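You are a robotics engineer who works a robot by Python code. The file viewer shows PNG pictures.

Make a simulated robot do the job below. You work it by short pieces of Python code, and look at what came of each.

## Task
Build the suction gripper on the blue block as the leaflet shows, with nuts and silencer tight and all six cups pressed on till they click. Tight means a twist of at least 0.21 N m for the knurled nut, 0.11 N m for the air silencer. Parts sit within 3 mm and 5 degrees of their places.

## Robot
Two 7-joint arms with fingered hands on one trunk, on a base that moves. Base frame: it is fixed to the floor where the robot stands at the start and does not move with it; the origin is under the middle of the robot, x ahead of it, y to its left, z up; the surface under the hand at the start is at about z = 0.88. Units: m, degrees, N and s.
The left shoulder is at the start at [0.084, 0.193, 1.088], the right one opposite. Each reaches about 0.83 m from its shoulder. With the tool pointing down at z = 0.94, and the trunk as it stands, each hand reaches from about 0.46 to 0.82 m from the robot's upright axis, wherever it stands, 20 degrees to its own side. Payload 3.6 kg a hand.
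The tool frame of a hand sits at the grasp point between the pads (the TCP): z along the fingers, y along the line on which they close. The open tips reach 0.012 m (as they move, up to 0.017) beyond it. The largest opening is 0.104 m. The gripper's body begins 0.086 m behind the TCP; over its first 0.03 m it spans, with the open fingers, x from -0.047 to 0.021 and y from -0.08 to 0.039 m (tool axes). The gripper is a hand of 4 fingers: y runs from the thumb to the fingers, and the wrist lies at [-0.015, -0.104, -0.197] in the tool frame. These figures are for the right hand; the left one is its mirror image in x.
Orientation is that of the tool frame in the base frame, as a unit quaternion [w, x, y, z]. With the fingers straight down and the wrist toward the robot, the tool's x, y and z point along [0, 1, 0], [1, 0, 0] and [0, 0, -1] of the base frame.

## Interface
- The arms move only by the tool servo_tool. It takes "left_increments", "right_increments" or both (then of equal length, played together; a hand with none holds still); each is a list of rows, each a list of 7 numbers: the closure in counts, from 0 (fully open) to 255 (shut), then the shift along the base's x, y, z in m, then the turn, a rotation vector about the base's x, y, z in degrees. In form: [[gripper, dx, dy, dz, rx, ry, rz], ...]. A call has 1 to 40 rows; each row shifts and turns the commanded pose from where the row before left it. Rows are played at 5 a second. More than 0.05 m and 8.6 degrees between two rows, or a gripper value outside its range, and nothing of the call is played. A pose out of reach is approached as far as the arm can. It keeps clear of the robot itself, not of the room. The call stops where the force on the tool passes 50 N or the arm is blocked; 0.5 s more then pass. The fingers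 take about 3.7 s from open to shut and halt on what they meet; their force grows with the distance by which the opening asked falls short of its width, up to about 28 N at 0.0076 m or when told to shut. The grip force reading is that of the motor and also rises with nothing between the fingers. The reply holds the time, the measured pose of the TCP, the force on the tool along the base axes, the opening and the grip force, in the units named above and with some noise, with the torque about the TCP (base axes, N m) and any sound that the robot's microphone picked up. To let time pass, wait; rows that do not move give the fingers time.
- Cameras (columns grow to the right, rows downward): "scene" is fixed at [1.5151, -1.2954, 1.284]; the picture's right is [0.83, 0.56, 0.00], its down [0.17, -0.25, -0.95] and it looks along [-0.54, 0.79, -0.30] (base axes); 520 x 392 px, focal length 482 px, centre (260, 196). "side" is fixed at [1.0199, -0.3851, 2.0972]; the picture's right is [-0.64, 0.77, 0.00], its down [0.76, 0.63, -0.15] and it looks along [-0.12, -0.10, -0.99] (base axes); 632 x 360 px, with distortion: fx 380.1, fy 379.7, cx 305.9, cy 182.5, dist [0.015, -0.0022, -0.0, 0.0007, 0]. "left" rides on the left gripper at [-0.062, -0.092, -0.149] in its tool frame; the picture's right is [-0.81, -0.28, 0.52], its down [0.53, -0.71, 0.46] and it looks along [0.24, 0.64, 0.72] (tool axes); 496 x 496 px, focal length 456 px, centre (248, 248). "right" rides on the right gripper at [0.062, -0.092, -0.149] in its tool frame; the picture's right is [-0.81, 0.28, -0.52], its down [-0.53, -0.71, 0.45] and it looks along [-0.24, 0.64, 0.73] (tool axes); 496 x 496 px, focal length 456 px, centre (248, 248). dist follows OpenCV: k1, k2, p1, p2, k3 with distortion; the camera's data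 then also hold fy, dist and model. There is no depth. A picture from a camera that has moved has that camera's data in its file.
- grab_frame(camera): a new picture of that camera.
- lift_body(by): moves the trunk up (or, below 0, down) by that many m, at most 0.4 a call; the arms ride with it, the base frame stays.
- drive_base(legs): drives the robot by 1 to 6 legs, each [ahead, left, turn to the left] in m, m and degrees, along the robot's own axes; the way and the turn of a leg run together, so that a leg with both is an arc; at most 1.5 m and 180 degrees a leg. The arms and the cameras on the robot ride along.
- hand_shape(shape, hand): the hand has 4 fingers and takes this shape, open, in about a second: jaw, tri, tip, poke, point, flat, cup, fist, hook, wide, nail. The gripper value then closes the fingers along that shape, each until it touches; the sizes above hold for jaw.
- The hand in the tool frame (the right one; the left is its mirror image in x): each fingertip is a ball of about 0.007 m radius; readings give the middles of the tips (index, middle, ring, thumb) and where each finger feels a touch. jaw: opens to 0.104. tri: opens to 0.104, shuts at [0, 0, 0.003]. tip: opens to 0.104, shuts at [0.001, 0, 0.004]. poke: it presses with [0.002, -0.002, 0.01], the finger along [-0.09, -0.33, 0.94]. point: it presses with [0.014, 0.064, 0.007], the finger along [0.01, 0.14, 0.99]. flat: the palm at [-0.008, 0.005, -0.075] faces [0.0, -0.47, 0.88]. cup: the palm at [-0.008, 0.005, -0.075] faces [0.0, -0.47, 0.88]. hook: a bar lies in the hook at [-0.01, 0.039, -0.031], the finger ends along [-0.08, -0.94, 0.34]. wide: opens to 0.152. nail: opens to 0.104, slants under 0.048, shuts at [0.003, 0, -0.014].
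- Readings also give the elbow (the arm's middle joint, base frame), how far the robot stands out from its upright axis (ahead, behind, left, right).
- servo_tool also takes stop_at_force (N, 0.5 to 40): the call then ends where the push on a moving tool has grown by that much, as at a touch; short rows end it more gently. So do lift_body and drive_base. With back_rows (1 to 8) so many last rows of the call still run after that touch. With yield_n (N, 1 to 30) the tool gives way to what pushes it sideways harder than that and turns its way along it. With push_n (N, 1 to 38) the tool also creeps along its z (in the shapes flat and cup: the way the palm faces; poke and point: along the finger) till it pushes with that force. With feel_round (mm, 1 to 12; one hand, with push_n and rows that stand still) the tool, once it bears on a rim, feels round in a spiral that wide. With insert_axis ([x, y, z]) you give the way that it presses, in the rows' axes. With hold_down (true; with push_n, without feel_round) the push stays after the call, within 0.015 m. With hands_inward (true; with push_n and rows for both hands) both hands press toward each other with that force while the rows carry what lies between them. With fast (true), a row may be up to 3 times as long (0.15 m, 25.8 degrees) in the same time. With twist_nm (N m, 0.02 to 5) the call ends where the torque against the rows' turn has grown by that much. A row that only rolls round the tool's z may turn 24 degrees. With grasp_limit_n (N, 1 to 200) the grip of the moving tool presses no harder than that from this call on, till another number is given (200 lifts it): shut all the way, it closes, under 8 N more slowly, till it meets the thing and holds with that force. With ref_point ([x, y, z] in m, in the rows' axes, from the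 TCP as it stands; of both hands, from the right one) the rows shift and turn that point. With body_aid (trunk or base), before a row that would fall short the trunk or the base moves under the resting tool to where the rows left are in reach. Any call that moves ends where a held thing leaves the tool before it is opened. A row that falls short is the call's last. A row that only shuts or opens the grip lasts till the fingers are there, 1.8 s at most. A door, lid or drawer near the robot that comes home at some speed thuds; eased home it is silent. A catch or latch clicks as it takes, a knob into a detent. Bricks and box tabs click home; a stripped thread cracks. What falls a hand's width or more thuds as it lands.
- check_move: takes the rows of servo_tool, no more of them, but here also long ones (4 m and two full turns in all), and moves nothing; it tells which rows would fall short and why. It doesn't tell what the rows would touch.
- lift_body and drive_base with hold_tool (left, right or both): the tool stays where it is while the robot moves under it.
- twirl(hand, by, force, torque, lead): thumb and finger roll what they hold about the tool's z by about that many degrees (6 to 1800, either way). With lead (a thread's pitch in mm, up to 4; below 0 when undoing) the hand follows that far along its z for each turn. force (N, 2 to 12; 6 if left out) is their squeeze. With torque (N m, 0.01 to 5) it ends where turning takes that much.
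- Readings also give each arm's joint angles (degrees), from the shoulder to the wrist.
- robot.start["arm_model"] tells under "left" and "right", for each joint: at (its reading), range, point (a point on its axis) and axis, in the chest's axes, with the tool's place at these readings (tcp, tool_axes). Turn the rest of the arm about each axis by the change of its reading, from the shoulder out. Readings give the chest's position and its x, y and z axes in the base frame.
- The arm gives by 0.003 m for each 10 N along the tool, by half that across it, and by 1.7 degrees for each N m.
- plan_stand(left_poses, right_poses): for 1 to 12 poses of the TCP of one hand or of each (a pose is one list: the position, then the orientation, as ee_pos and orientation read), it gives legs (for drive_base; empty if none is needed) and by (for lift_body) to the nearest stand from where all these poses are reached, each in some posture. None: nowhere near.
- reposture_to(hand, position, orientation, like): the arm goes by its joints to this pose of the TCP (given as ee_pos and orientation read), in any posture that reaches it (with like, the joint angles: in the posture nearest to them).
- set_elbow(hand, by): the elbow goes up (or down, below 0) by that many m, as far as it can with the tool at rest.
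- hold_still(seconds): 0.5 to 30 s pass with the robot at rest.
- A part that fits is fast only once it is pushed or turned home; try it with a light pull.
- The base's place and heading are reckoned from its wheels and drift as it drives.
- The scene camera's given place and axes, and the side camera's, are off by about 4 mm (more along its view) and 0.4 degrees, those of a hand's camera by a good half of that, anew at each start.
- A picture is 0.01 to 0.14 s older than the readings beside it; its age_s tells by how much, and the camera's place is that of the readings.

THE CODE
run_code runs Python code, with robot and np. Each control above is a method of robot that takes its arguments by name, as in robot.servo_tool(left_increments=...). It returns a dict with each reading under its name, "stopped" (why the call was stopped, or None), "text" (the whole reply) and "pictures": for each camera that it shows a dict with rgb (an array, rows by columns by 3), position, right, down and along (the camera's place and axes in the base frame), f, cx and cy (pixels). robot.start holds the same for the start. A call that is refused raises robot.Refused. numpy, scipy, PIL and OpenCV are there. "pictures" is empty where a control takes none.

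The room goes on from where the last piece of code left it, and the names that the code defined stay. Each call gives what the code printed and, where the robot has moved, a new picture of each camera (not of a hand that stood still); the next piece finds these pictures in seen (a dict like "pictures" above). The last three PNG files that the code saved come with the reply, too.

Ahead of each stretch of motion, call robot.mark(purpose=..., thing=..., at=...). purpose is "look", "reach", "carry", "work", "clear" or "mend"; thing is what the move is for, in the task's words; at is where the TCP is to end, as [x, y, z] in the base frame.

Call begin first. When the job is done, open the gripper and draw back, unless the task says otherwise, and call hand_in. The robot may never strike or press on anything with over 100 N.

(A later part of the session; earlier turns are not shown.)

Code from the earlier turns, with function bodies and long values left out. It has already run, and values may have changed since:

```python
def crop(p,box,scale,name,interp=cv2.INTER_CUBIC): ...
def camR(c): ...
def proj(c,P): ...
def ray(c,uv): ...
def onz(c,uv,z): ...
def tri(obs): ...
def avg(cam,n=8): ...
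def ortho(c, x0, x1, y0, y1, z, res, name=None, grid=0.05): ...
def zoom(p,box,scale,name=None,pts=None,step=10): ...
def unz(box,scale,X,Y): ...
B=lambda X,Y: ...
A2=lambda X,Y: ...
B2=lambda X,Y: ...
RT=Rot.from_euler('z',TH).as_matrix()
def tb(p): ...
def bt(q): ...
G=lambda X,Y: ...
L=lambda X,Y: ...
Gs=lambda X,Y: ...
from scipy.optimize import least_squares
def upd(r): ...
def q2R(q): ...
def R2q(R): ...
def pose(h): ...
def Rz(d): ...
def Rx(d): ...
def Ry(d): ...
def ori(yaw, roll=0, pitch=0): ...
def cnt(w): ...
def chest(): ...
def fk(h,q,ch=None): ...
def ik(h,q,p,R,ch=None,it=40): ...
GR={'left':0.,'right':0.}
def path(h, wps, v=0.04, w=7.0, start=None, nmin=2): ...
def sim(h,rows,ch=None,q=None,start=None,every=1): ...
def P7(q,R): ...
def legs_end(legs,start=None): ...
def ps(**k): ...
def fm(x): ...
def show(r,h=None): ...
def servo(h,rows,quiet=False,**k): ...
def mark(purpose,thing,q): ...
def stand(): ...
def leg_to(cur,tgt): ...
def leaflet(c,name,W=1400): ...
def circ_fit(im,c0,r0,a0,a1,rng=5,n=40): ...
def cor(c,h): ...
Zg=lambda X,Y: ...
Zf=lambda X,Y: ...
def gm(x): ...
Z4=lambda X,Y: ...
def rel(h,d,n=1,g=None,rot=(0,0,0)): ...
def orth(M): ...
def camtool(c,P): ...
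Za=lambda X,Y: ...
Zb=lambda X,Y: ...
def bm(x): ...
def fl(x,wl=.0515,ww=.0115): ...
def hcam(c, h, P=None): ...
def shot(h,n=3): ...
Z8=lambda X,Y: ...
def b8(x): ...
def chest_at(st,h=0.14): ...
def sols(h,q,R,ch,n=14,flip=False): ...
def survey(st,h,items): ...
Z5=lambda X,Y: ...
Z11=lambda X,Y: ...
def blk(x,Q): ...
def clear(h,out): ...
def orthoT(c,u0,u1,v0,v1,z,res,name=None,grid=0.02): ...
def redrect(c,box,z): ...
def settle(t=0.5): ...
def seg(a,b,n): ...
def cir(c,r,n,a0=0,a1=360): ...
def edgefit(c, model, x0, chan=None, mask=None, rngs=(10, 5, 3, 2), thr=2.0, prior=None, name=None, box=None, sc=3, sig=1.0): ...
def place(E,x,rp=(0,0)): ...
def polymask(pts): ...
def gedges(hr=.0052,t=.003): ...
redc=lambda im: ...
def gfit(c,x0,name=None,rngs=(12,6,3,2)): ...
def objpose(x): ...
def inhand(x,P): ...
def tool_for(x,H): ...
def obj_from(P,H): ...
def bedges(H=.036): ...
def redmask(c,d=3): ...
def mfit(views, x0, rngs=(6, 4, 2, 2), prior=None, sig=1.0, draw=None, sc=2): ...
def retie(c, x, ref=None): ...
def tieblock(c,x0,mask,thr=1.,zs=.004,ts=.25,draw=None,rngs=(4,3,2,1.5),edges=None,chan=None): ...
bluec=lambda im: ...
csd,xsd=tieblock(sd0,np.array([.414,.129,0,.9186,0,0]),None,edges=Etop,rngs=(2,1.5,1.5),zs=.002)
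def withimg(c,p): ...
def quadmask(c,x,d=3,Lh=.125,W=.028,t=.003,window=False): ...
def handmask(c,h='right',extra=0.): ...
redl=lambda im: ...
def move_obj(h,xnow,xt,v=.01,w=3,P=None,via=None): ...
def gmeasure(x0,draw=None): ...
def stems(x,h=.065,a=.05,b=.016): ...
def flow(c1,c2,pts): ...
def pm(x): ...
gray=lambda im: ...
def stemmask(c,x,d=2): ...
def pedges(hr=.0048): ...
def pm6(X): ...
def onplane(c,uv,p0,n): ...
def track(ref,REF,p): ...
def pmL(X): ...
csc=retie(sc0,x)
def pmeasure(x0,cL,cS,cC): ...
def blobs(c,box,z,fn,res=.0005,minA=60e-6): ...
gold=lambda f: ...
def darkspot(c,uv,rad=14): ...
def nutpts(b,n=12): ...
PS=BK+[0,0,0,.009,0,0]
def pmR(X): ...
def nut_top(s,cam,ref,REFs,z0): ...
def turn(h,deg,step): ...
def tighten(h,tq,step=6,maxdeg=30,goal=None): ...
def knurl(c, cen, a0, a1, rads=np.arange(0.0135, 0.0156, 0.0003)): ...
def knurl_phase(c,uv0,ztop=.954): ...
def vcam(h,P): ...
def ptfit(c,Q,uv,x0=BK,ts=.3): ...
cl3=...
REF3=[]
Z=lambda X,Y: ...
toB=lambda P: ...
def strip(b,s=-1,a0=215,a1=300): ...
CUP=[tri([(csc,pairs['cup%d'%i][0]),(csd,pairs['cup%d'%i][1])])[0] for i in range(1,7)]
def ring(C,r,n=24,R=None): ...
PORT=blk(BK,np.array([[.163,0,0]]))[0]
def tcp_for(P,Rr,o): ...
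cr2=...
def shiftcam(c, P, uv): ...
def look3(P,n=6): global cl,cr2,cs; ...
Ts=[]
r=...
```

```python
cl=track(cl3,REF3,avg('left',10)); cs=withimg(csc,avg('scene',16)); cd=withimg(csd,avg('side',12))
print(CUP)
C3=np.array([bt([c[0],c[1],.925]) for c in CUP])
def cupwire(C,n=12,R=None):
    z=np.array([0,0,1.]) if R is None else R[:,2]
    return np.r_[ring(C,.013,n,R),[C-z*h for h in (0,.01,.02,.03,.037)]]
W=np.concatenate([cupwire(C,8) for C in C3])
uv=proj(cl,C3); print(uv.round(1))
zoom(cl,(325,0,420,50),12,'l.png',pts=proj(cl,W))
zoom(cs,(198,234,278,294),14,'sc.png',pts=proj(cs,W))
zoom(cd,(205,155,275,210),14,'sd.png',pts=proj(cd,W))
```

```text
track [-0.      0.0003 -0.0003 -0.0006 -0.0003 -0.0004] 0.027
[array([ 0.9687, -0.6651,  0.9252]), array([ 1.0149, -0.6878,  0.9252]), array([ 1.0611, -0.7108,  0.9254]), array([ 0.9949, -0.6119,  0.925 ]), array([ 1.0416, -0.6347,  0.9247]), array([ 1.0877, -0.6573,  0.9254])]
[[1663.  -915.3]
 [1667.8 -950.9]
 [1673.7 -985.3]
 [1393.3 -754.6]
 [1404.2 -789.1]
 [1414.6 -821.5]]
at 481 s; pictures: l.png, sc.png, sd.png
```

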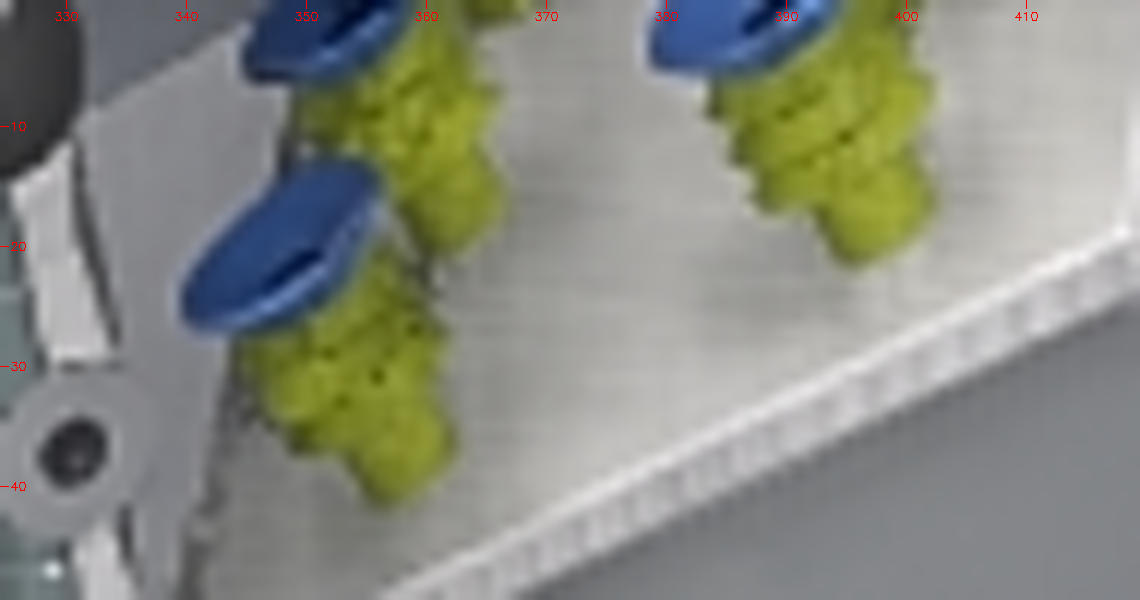

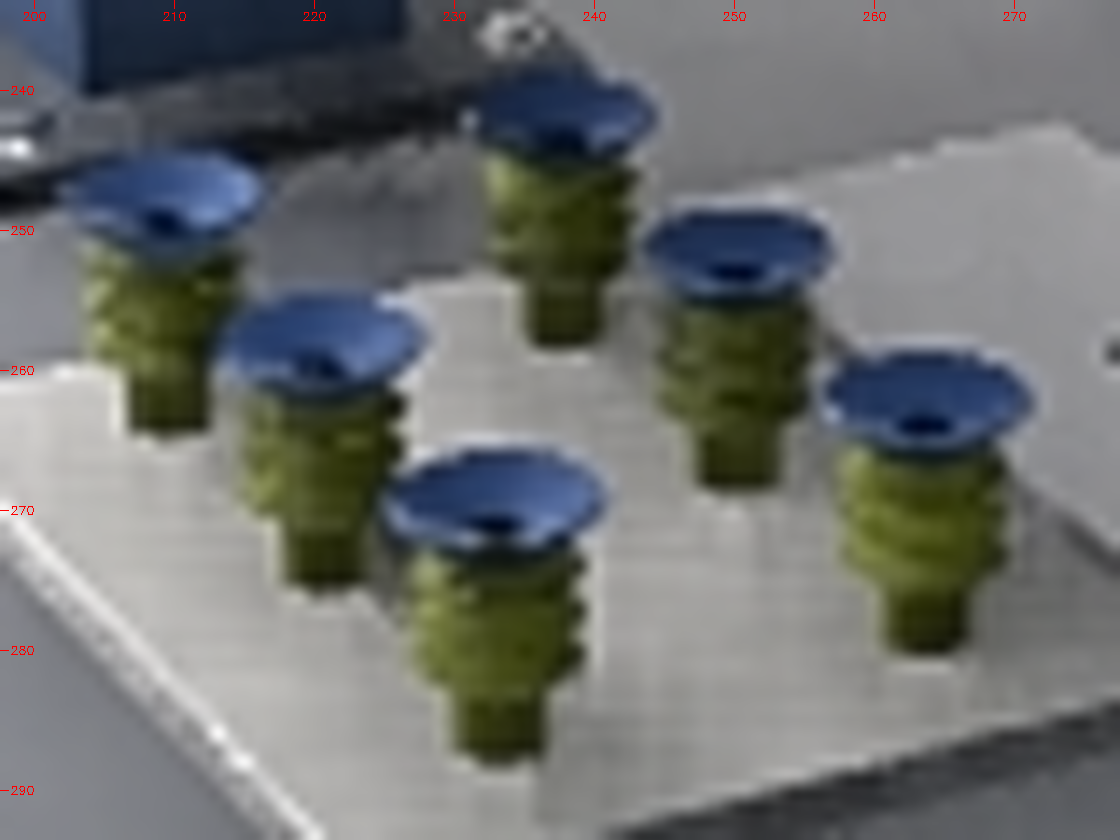

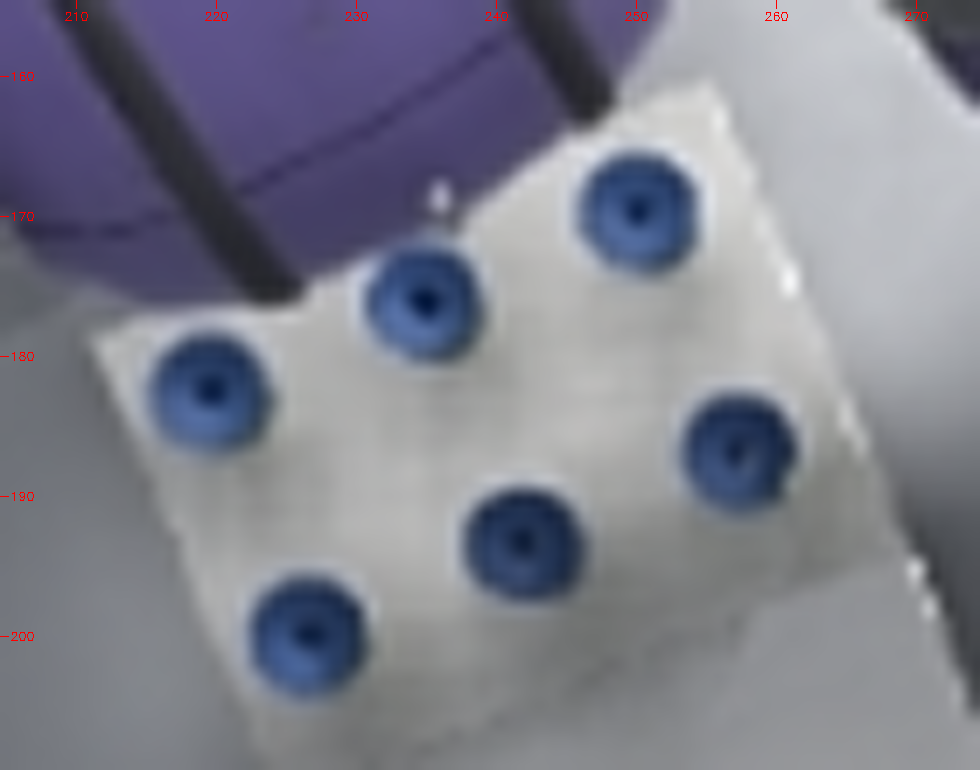

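```python
C3=np.array(CUP)
W=np.concatenate([cupwire(C,8) for C in C3])
zoom(cl,(325,0,420,50),12,'l.png',pts=proj(cl,W))
zoom(cs,(198,234,278,294),14,'sc.png',pts=proj(cs,W))
zoom(cd,(205,155,275,210),14,'sd.png',pts=proj(cd,W))
ST6=stems(PS,.0668); print(tb(np.array(ST6)).round(4))
Rc=ori(145)
p,R=pose('right')
g0=GR['right']; GR['right']=cnt(.036)
rows=rel('right',[0,0,0],1,g=cnt(.036))+path('right',[(p+[0,0,.018],R),(bt([.60,.13,.993]),ori(118)),(bt([.69,.131,.975]),ori(140)),(bt([.7207,.131,.945]),Rc)],v=.03)
GR['right']=g0
o=sim('right',rows,every=3); print(robot.check_move(right_increments=rows)['text'])
```

```text
[[0.371  0.1114 1.0028]
 [0.3708 0.1434 1.0028]
 [0.421  0.1117 1.0028]
 [0.4208 0.1437 1.0028]
 [0.471  0.112  1.0028]
 [0.4708 0.144  1.0028]]
0 tcp [0.584 0.13  0.957] elb [0.925 0.057 1.182] wr [0.637 0.038 1.154] [ 67.  44. -86. 123.  24. -80.  81.] 0.0
3 tcp [0.615 0.13  0.992] elb [0.972 0.047 1.216] wr [0.684 0.05  1.189] [ 71.  54. -85. 129.  33. -71.  69.] 0.0001
6 tcp [0.697 0.131 0.971] elb [ 1.05  -0.01   1.255] wr [0.788 0.077 1.168] [ 71.  73. -90. 128.  44. -43.  39.] 0.0001
8 tcp [0.721 0.131 0.945] elb [ 1.06  -0.021  1.256] wr [0.815 0.083 1.142] [ 69.  76. -92. 124.  47. -35.  30.] 0.0
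every row is in reach
right fingertips at the last pose, as now bent (base frame): [[0.981, -0.603, 0.942], [0.997, -0.596, 0.942], [1.018, -0.602, 1.012], [1.003, -0.624, 0.944]]
at 481 s; pictures: scene, side, l.png, sc.png, sd.png
```

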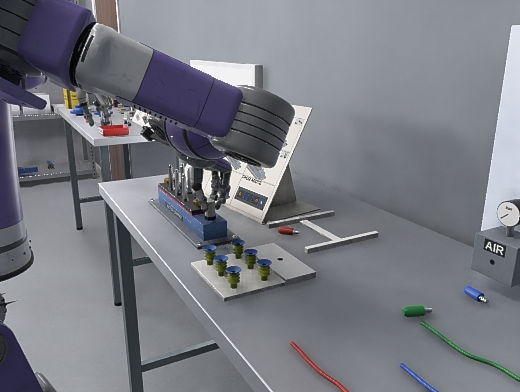

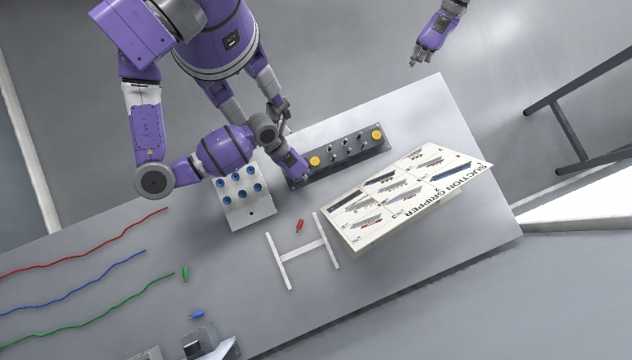

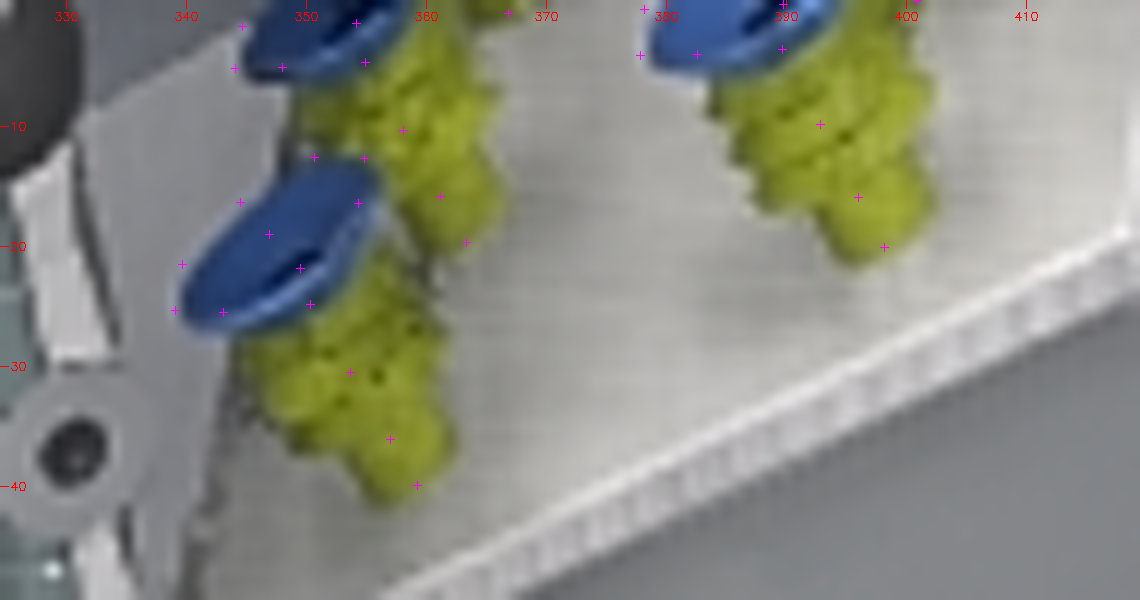

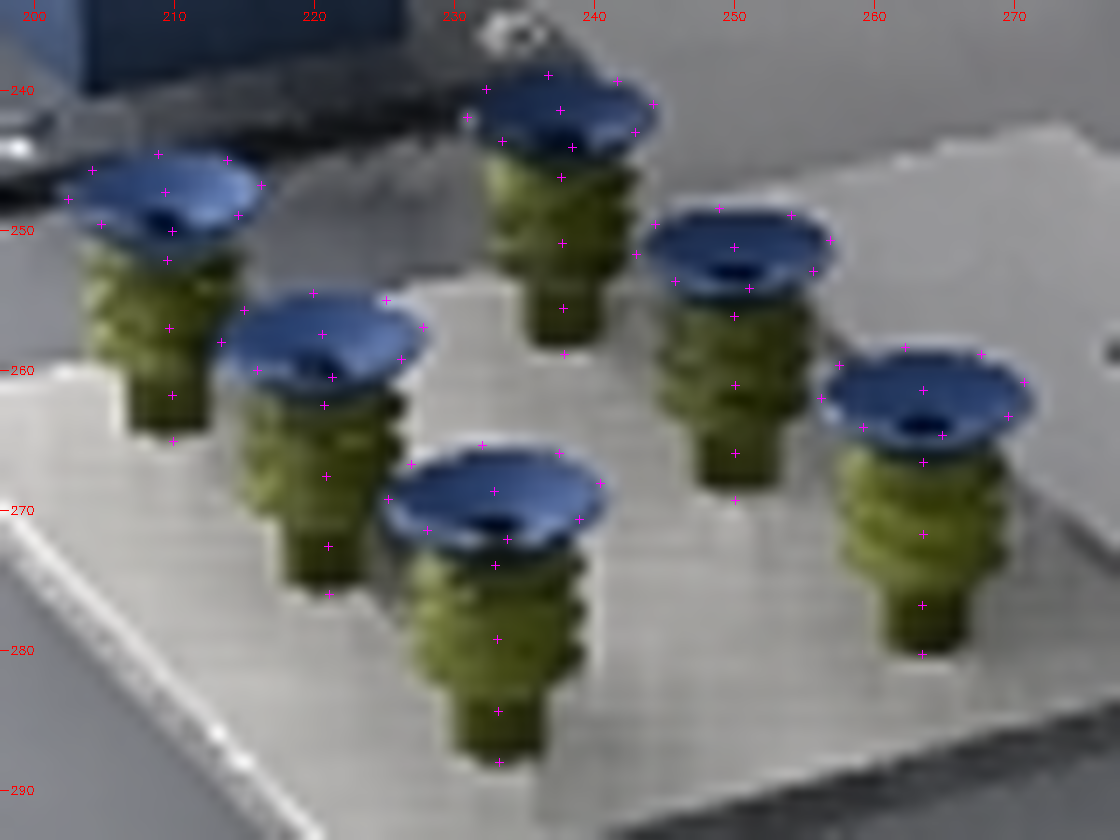

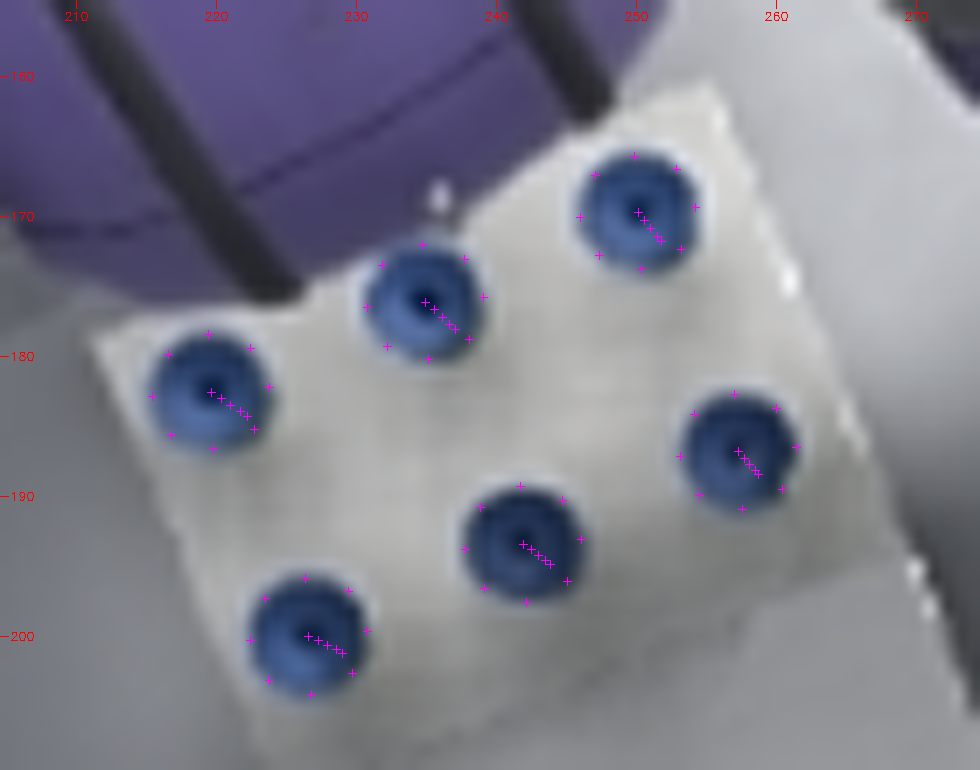

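```python
p,R=pose('right')
mark('clear','air silencer',p+[0,0,.03])
r=servo('right',rel('right',[0,0,0],1,g=cnt(.036)),quiet=True); print(r['right_width'],r['right_wrist_torque'])
tg=bt([.7207,.1305,.945])
mark('reach','cup',tg-[0,0,.033])
rows=path('right',[(p+[0,0,.022],R),(bt([.60,.13,.995]),ori(118)),(bt([.69,.131,.975]),ori(140)),(tg,Rc)],v=.024)
r=servo('right',rows)
cr=shot('right',4)
zoom(cr,(0,200,330,496),3,'r.png',pts=proj(cr,W),step=20)
cl=track(cl3,REF3,avg('left',6))
uv=proj(cl,PORT[None])[0]; zoom(cl,(uv[0]-50,uv[1]-80,uv[0]+50,uv[1]+20),9,'l.png')
```

```text
0.0356 [0.0, 0.03, 0.01]
t 485.4 stopped None
right tcp [0.718  0.1317 0.9478] y [-0.819  0.574 -0.002] z [ 0.001 -0.002 -1.   ] F [ 0.3  0.  -0.4] T [-0.02  0.04  0.01] w 0.035 gf 0.1
  q [68.2, 75.6, -90.5, 124.2, 47.8, -35.7, 29.1] elb [ 1.057 -0.022  1.256] tips [[0.0086, 0.0253, 0.0036], [-0.0088, 0.0247, 0.0041], [-0.0254, -0.0074, -0.0553], [-0.0001, -0.0266, 0.0031]]
   {"right joints allow a turn about the tool's z of": [130.0, -10.0], 'trunk travel left (down, up)': [-0.53, 0.006], 'robot x, y, heading': [0.7327, -0.9382, 83.0], 'stands out': [0.459, 0.26, 0.58, 0.553], 'chest position': [0.7325, -0.9485, 1.3098], 'stops so far': 1}
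  track [ 0.0001 -0.0001 -0.0003 -0.0001 -0.0005 -0.0001] 0.031
at 485 s; pictures: scene, right, side, r.png, l.png
```

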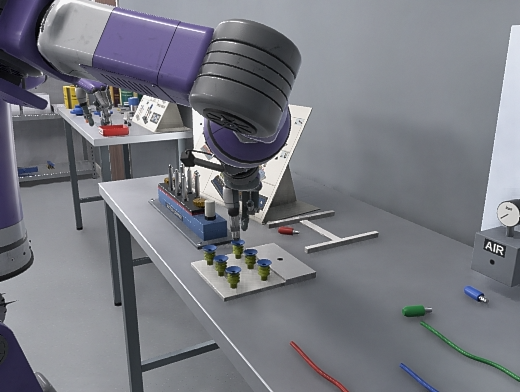

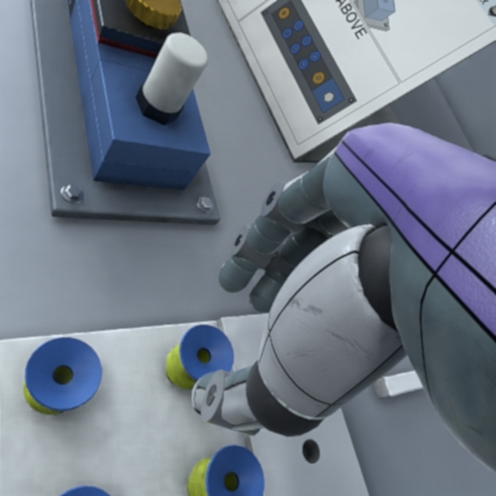

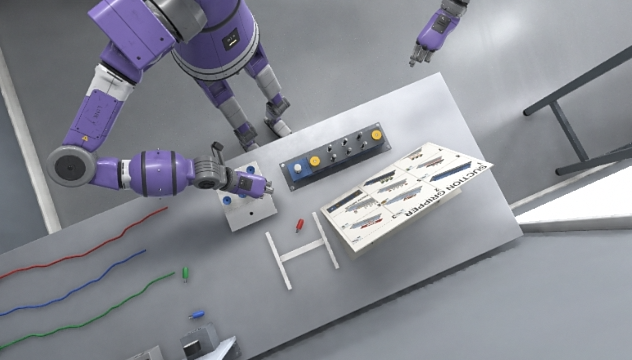

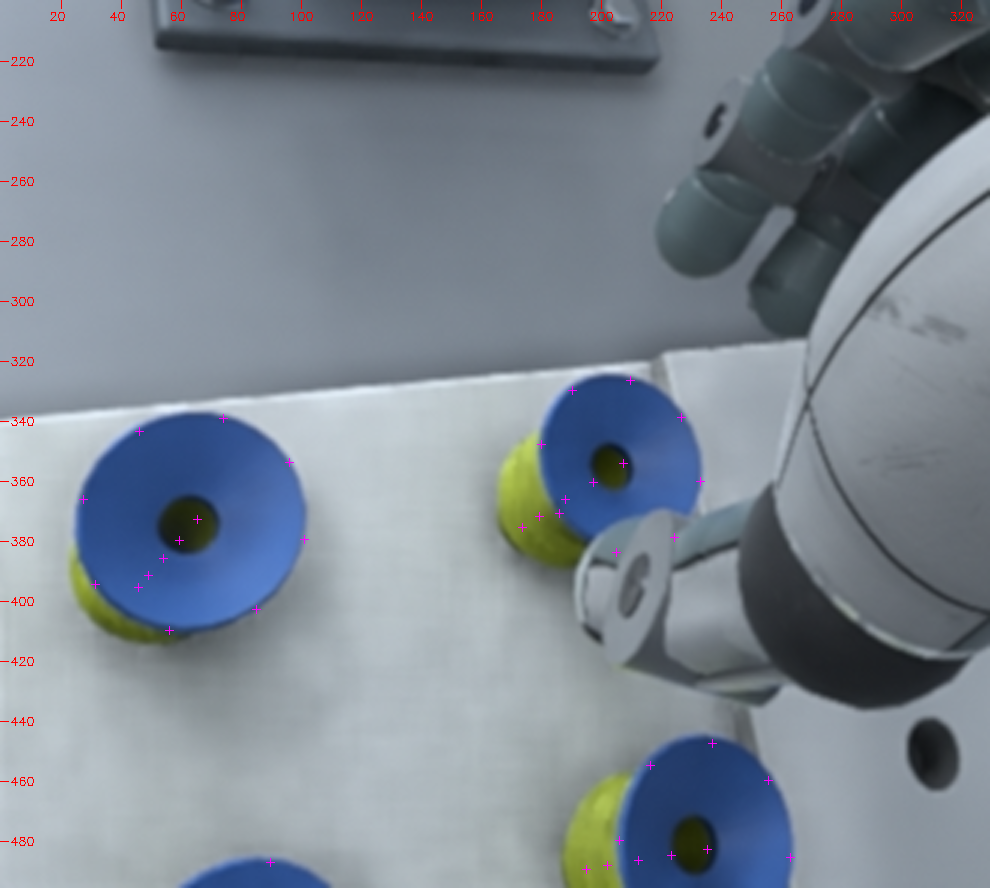

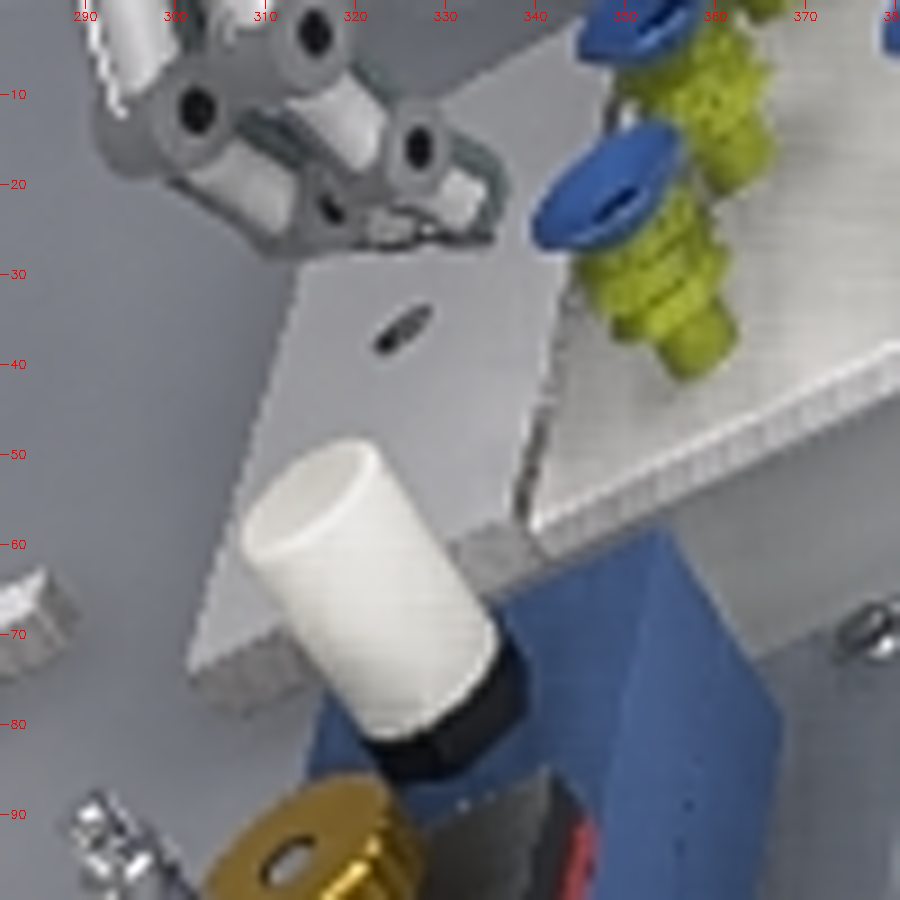

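```python
print(cr['P'])
from scipy.ndimage import map_coordinates
def blueness(c):
    f=c['rgb'].astype(np.float32); return (f[...,2]-f[...,0])/(f.sum(2)+30)
def lipedges(c,C,n,r=.0132,N=48,w=None):
    a=np.cross(n,[1,0,0]); a/=np.linalg.norm(a); b=np.cross(n,a); t=np.linspace(0,2*np.pi,N,endpoint=False)
    uv=proj(c,C+r*(np.outer(np.cos(t),a)+np.outer(np.sin(t),b))); tg=np.roll(uv,-1,0)-np.roll(uv,1,0); nr=np.c_[tg[:,1],-tg[:,0]]; nr/=np.linalg.norm(nr,axis=1)[:,None]
    nr*=np.sign(((uv-uv.mean(0))*nr).sum(1))[:,None]
    px=c['f']/np.linalg.norm(C-c['position']) if 'f' in c else c['fx']/np.linalg.norm(C-c['position'])
    w=max(2.5,.004*px) if w is None else w; s=np.arange(-w,w+.01,.25); B=blueness(c); E=[]
    for q,d in zip(uv,nr):
        X=q+s[:,None]*d
        if X.min()<1 or X[:,0].max()>B.shape[1]-2 or X[:,1].max()>B.shape[0]-2: continue
        v=map_coordinates(B,[X[:,1],X[:,0]],order=1); hi=np.percentile(v,90); lo=v[-4:].mean()
        if hi<.17 or lo>.11: continue
        th=(hi+max(lo,-.02))/2; k=np.where(v>th)[0][-1]
        if k>=len(s)-1: continue
        E.append(q+d*(s[k]+.25*(v[k]-th)/(v[k]-v[k+1])))
    return np.array(E).reshape(-1,2)
def lipfit(cams,C0,r=.0132,zs=None,ts=None,n0=np.array([0,0,1.]),it=3):
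    x=np.r_[C0,0,0]
    nn=lambda x:(n0+np.array([x[3],x[4],0]))/np.linalg.norm(n0+np.array([x[3],x[4],0]))
    def dist(c,x,E):
        n=nn(x); a=np.cross(n,[1,0,0]); a/=np.linalg.norm(a); b=np.cross(n,a); t=np.linspace(0,2*np.pi,120,endpoint=False)
        uv=proj(c,x[:3]+r*(np.outer(np.cos(t),a)+np.outer(np.sin(t),b))); tg=np.roll(uv,-1,0)-np.roll(uv,1,0); nr=np.c_[tg[:,1],-tg[:,0]]; nr/=np.linalg.norm(nr,axis=1)[:,None]
        k=((E[:,None]-uv[None])**2).sum(2).argmin(1); return ((E-uv[k])*nr[k]).sum(1)
    for _ in range(it):
        Es=[lipedges(c,x[:3],nn(x),r) for c in cams]
        f=least_squares(lambda y:np.concatenate([dist(c,y,E) for c,E in zip(cams,Es) if len(E)]+[[(y[2]-C0[2])/(zs or .02)],y[3:]/(ts or .2),(y[:2]-C0[:2])/.05]),x,loss='cauchy',f_scale=.6,x_scale=[1e-3]*3+[.03]*2,diff_step=None); x=f.x
    print('  lip',tb(x[:3]).round(4),'tilt',np.degrees(nn(x)@RT)[:2].round(1),'n',[len(E) for E in Es],'res',[np.median(np.abs(dist(c,x,E))).round(2) if len(E) else None for c,E in zip(cams,Es)])
    return x[:3],nn(x),Es
for i in (3,0):
    C,n,Es=lipfit([cr],C3[i],ts=.002)
    C,n,Es=lipfit([cr],C3[i],ts=.002,zs=.0001)
cs=withimg(csc,avg('scene',10))
C,n,Es=lipfit([cr,cl,cs],C3[3])
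C,n,Es=lipfit([cl,cs],C3[3])
```

```text
(array([ 0.9936, -0.6087,  0.9478]), array([[-0.8819, -0.4714,  0.0005],
       [-0.4714,  0.8819, -0.0019],
       [ 0.0005, -0.0019, -1.    ]]))
  lip [0.7198 0.1308 0.9226] tilt [ 0. -0.] n [39] res [np.float64(0.2)]
  lip [0.7205 0.1295 0.925 ] tilt [-0.  0.] n [39] res [np.float64(0.24)]
  lip [0.7207 0.0703 0.9234] tilt [-0.  0.] n [48] res [np.float64(0.12)]
  lip [0.7211 0.0699 0.9252] tilt [-0.  0.] n [48] res [np.float64(0.4)]
  lip [0.7201 0.1302 0.9238] tilt [0.5 0.8] n [39, 46, 36] res [np.float64(0.24), np.float64(0.35), np.float64(0.22)]
  lip [0.7201 0.1295 0.9237] tilt [0.1 1.1] n [48, 38] res [np.float64(0.32), np.float64(0.36)]
at 485 s; pictures: none, as the robot has not moved
```

```python
AX=np.array([.0003,-.0008,0]); GD=.0128
p,R=pose('right'); Cc=bt([.7201,.1302,.9238]); tg=Cc-Rc@AX-[0,0,GD]
mark('reach','cup',tg)
rows=path('right',[(tg+[0,0,.022],Rc),(tg+[0,0,.001],Rc)],v=.012)
r=servo('right',rows)
cr=shot('right',3); C,n,Es=lipfit([cr],Cc,ts=.002,zs=.001); p,R=pose('right'); print('in tool',R.T@(C-p))
def lookcup(C,n=6):
    global cl,cs
    cl=track(cl3,REF3,avg('left',n)); cs=withimg(csc,avg('scene',n+4))
    uv=proj(cl,C[None])[0]; zoom(cl,(uv[0]-45,uv[1]-40,uv[0]+45,uv[1]+50),10,'l.png')
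    uv=proj(cs,C[None])[0]; zoom(cs,(uv[0]-30,uv[1]-25,uv[0]+30,uv[1]+30),14,'sc.png')
    zoom(cr,(150,250,310,410),5,'r.png')
lookcup(C)
```

```text
t 486.6 stopped None
right tcp [0.721  0.1289 0.911 ] y [-0.819  0.574 -0.002] z [ 0.001 -0.002 -1.   ] F [-0.4 -1.   0.4] T [0.01 0.02 0.01] w 0.035 gf 0.1
  q [63.1, 73.1, -91.2, 120.2, 41.2, -31.8, 32.2] elb [ 1.053 -0.018  1.239] tips [[0.0086, 0.0253, 0.0036], [-0.0088, 0.0247, 0.0041], [-0.0254, -0.0074, -0.0553], [-0.0001, -0.0266, 0.0031]]
   {"right joints allow a turn about the tool's z of": [140.0, -10.0], 'trunk travel left (down, up)': [-0.53, 0.006], 'robot x, y, heading': [0.7326, -0.9382, 83.0], 'stands out': [0.459, 0.26, 0.58, 0.549], 'chest position': [0.7325, -0.9485, 1.3098], 'stops so far': 1}
  lip [0.7217 0.1272 0.9278] tilt [ 0. -0.] n [32] res [np.float64(0.35)]
in tool [ 0.001  -0.0015 -0.0168]
  track [ 0.0001 -0.0002 -0.     -0.      0.0001 -0.    ] 0.034
at 487 s; pictures: scene, right, side, l.png, sc.png, r.png
```

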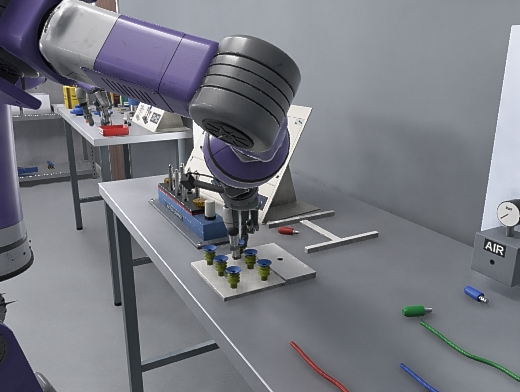

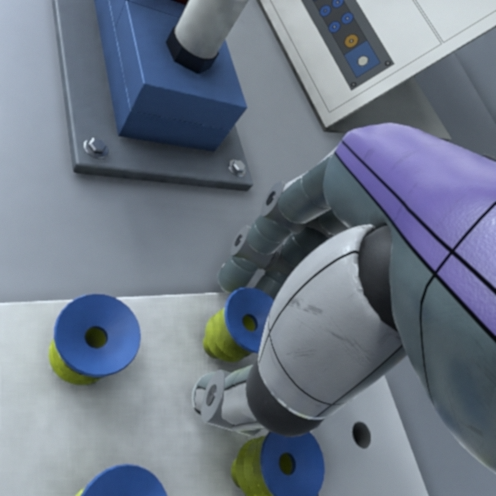

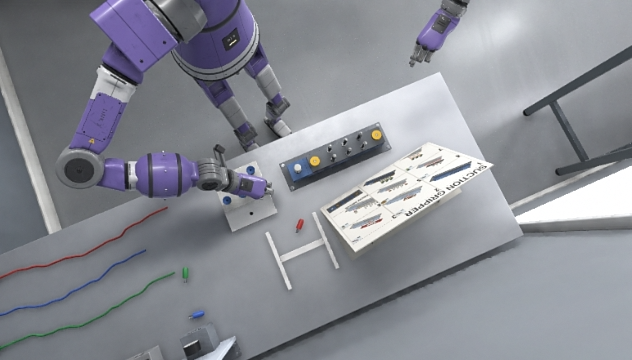

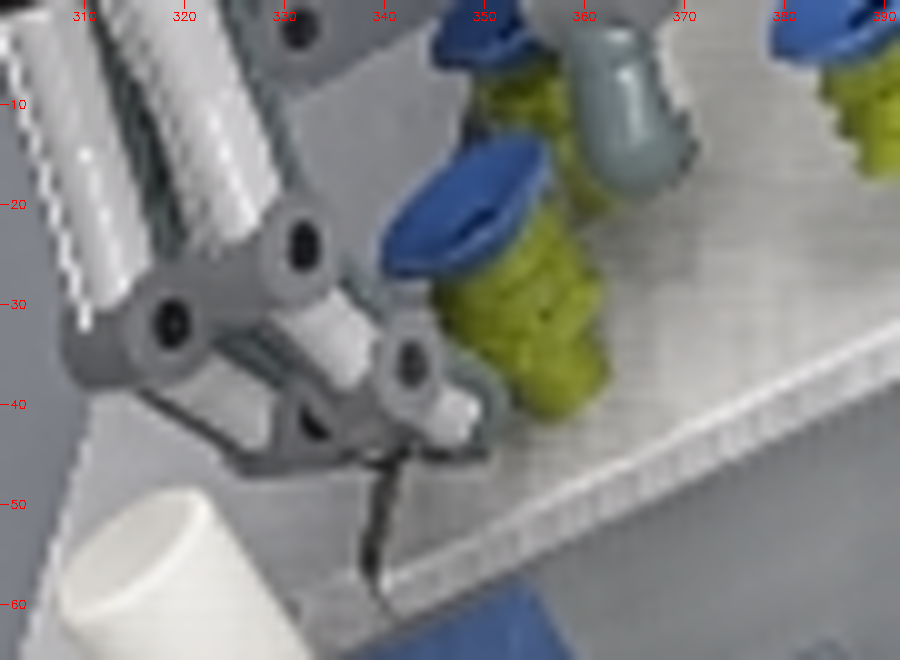

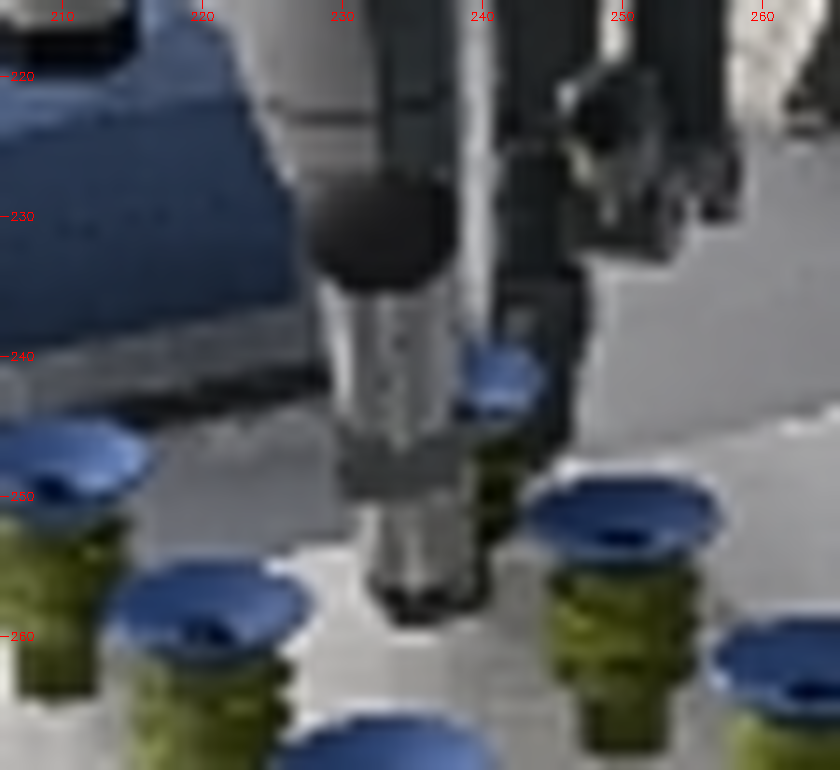

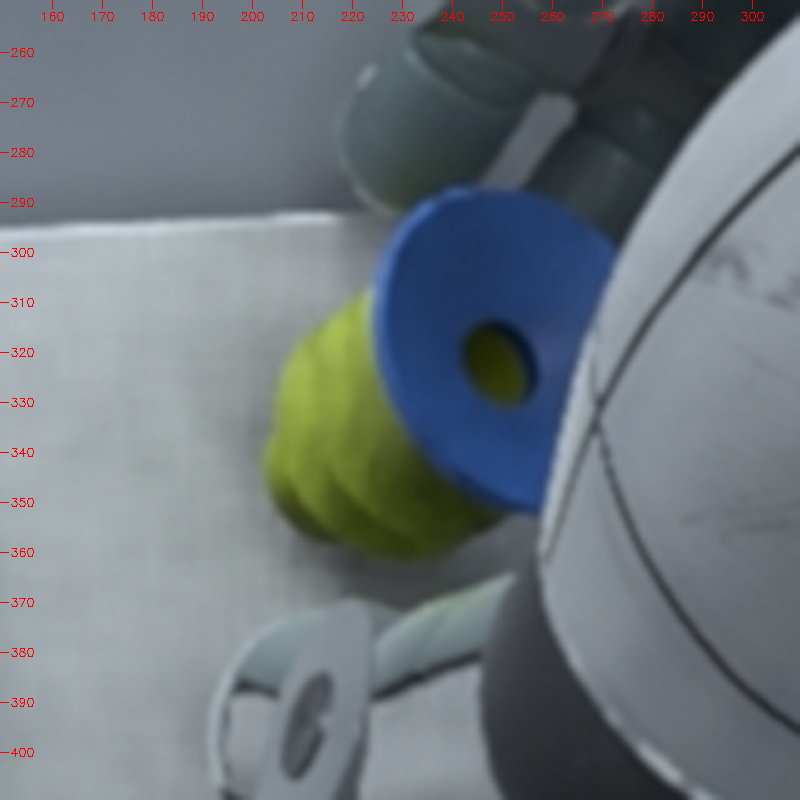

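```python
C,n,Es=lipfit([cr],Cc,ts=.002,zs=.00005); p,R=pose('right'); o=R.T@(C-p); print('in tool',o)
C0_,_,_=lipfit([cr],bt([.7207,.0703,.9236]),ts=.002,zs=.00005)
d=(R@(o-AX))@RT; d[2]=0; print(d)
if np.linalg.norm(d)<.003:
    mark('reach','cup',p+RT@d)
    r=servo('right',rel('right',d*.7,1,g=cnt(.028))+rel('right',[0,0,0],2,g=255),grasp_limit_n=7)
    cr=shot('right',3); lookcup(C)
    C,n,Es=lipfit([cr,cl],Cc); p,R=pose('right'); print('in tool',R.T@(C-p))
```

```text
lip [0.7203 0.1297 0.9238] tilt [ 0. -0.] n [32] res [np.float64(0.67)]
in tool [-0.0003  0.0011 -0.0128]
  lip [0.7213 0.07   0.9236] tilt [ 0. -0.] n [48] res [np.float64(0.13)]
[-0.0012  0.0016  0.    ]
t 488.7 stopped None
right tcp [0.7211 0.1302 0.9098] y [-0.819  0.574 -0.002] z [ 0.001 -0.002 -1.   ] F [ 0.7 -0.3 -0.3] T [-0.02 -0.    0.03] w 0.0147 gf 6.6
  q [63.2, 72.9, -91.1, 119.9, 41.4, -31.9, 32.0] elb [ 1.055 -0.016  1.239] tips [[0.0093, 0.0151, 0.0043], [-0.0091, 0.0143, 0.0037], [-0.0247, -0.0069, -0.0619], [0.0007, -0.0147, 0.0034]]
   {'left_mean force': [0.11, 0.11, 0.15], 'right_mean force': [0.05, 0.39, 0.23], 'right_touch': [[0.0059, 0.01, 0.004], [-0.0061, 0.0096, 0.0043], None, [0.0003, -0.0098, 0.0038]], "right joints allow a turn about the tool's z of": [140.0, -10.0], 'trunk travel left (down, up)': [-0.53, 0.006], 'robot x, y, heading': [0.7326, -0.9382, 83.0], 'stands out': [0.459, 0.26, 0.58, 0.548], 'chest position': [0.7325, -0.9485, 1.3098], 'stops so far': 1}
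  track [ 0.0002 -0.0003 -0.0002  0.0001 -0.0002  0.0001] 0.036
  lip [0.7206 0.1295 0.9237] tilt [-1. -2.] n [31, 36] res [np.float64(0.34), np.float64(0.3)]
in tool [ 0.001  -0.     -0.0139]
at 489 s; pictures: scene, right, side, l.png, sc.png, r.png
```

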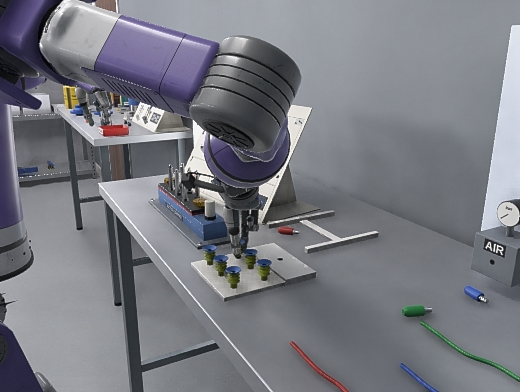

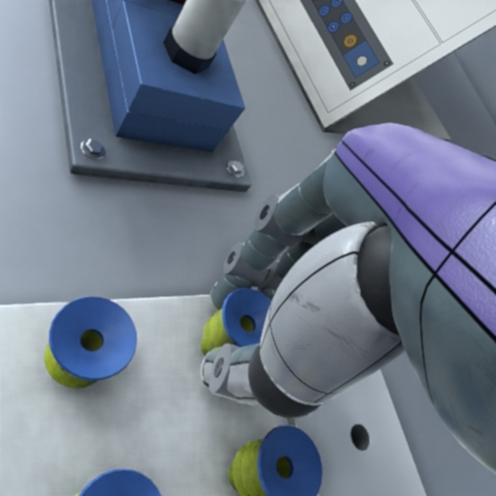

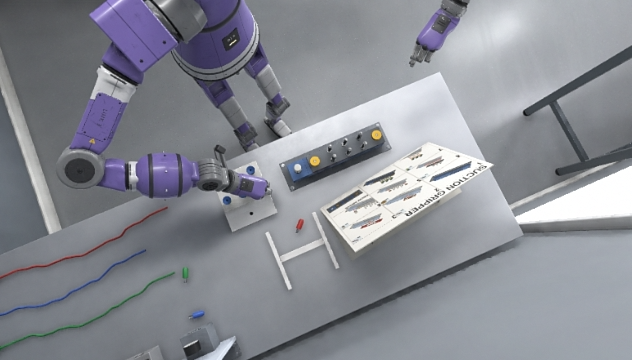

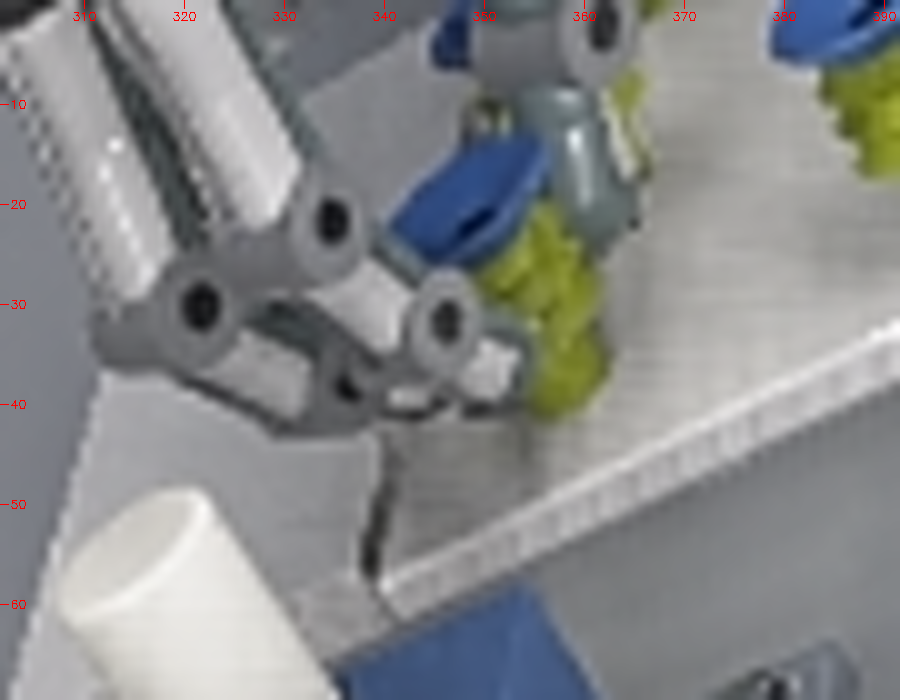

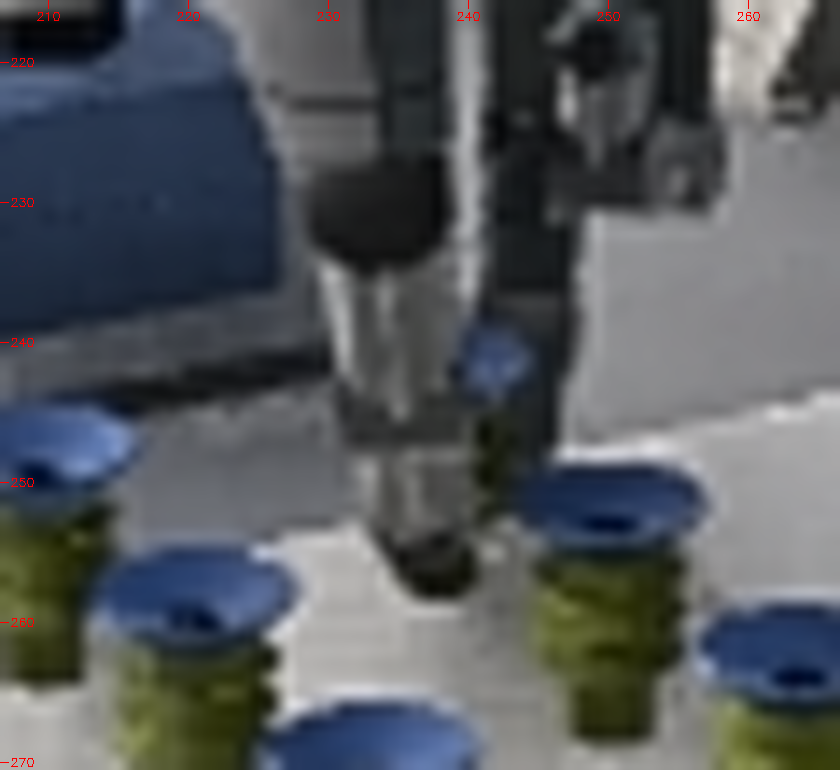

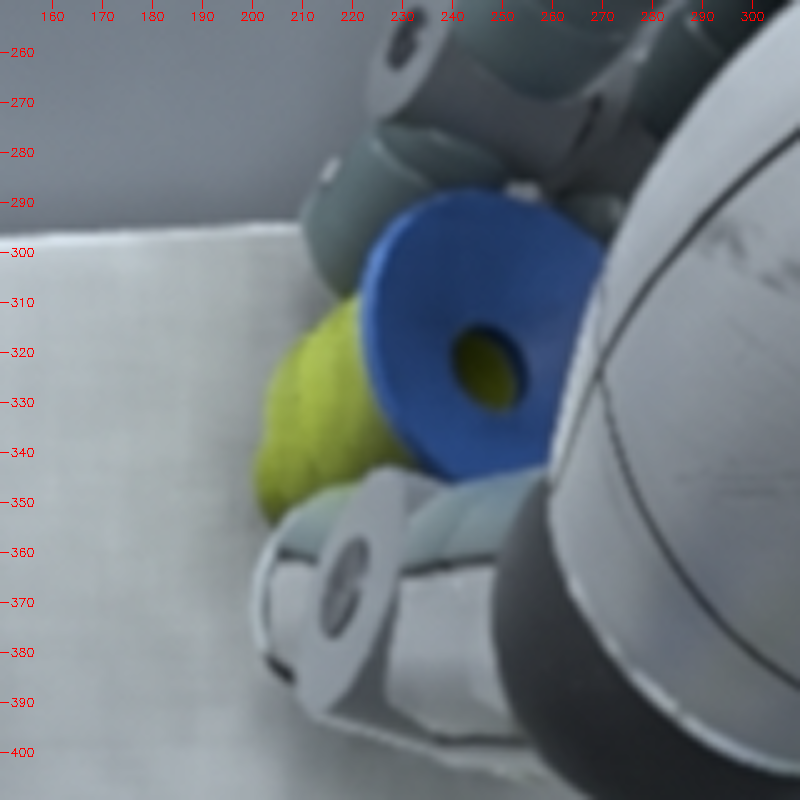

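```python
ST6=np.array(ST6); CH=.033
OFF=np.array([.0005,0,-.0139])
def carry_rows(k,Rr,dv=(-.001,.002),gap=.007):
    p,R=pose('right'); b=tb(p); hov=ST6[k]+RT@np.array([dv[0],dv[1],0])+[0,0,gap+CH]-Rr@OFF; hb=tb(hov)
    rows=rel('right',[0,0,.004],1)+rel('right',[0,0,.009],1)
    wps=[(p+[0,0,.03],R),(bt([b[0]-.02,b[1]+.004,.963]),None),(bt([.64,.125,1.012]),None),(bt([.53,.125,1.04]),Rr),(bt([hb[0]+.02,hb[1],1.04]),Rr),(hov,Rr)]
    return rows+path('right',wps,v=.032,start=(p+[0,0,.013],R)),hov
rows,hov=carry_rows(0,Rc)
o=sim('right',rows,every=2); print(clear('right',o)); print(robot.check_move(right_increments=rows)['text'])
```

```text
0 tcp [0.721 0.13  0.914] elb [ 1.054 -0.018  1.239] wr [0.815 0.083 1.111] [ 64.  73. -91. 121.  42. -32.  32.] 0.0001
2 tcp [0.721 0.13  0.934] elb [ 1.059 -0.02   1.248] wr [0.815 0.083 1.132] [ 66.  75. -90. 123.  46. -35.  30.] 0.0
4 tcp [0.688 0.133 0.976] elb [ 1.046 -0.004  1.251] wr [0.782 0.086 1.173] [ 71.  72. -88. 127.  50. -43.  32.] 0.0
6 tcp [0.64  0.125 1.012] elb [1.017 0.025 1.246] wr [0.734 0.078 1.209] [ 75.  65. -85. 129.  51. -53.  38.] 0.0
8 tcp [0.584 0.125 1.032] elb [0.967 0.059 1.239] wr [0.678 0.078 1.229] [ 79.  54. -83. 126.  51. -61.  43.] 0.0
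10 tcp [0.523 0.125 1.04 ] elb [0.907 0.084 1.232] wr [0.618 0.077 1.237] [ 81.  42. -83. 120.  50. -65.  47.] 0.0
12 tcp [0.462 0.12  1.04 ] elb [0.845 0.095 1.227] wr [0.556 0.072 1.237] [ 81.  30. -83. 112.  48. -68.  50.] 0.0
14 tcp [0.402 0.114 1.04 ] elb [0.784 0.095 1.225] wr [0.496 0.066 1.237] [ 82.  19. -84. 102.  47. -69.  51.] 0.0
16 tcp [0.37  0.114 1.029] elb [0.753 0.089 1.22 ] wr [0.464 0.066 1.226] [ 82.  13. -85.  95.  46. -67.  50.] 0.0
(np.float64(0.154), 16, 'knuck')
every row is in reach
right fingertips at the last pose, as now bent (base frame): [[0.659, -0.458, 1.026], [0.676, -0.45, 1.026], [0.7, -0.461, 1.092], [0.682, -0.48, 1.027]]
at 489 s; pictures: scene, side
```

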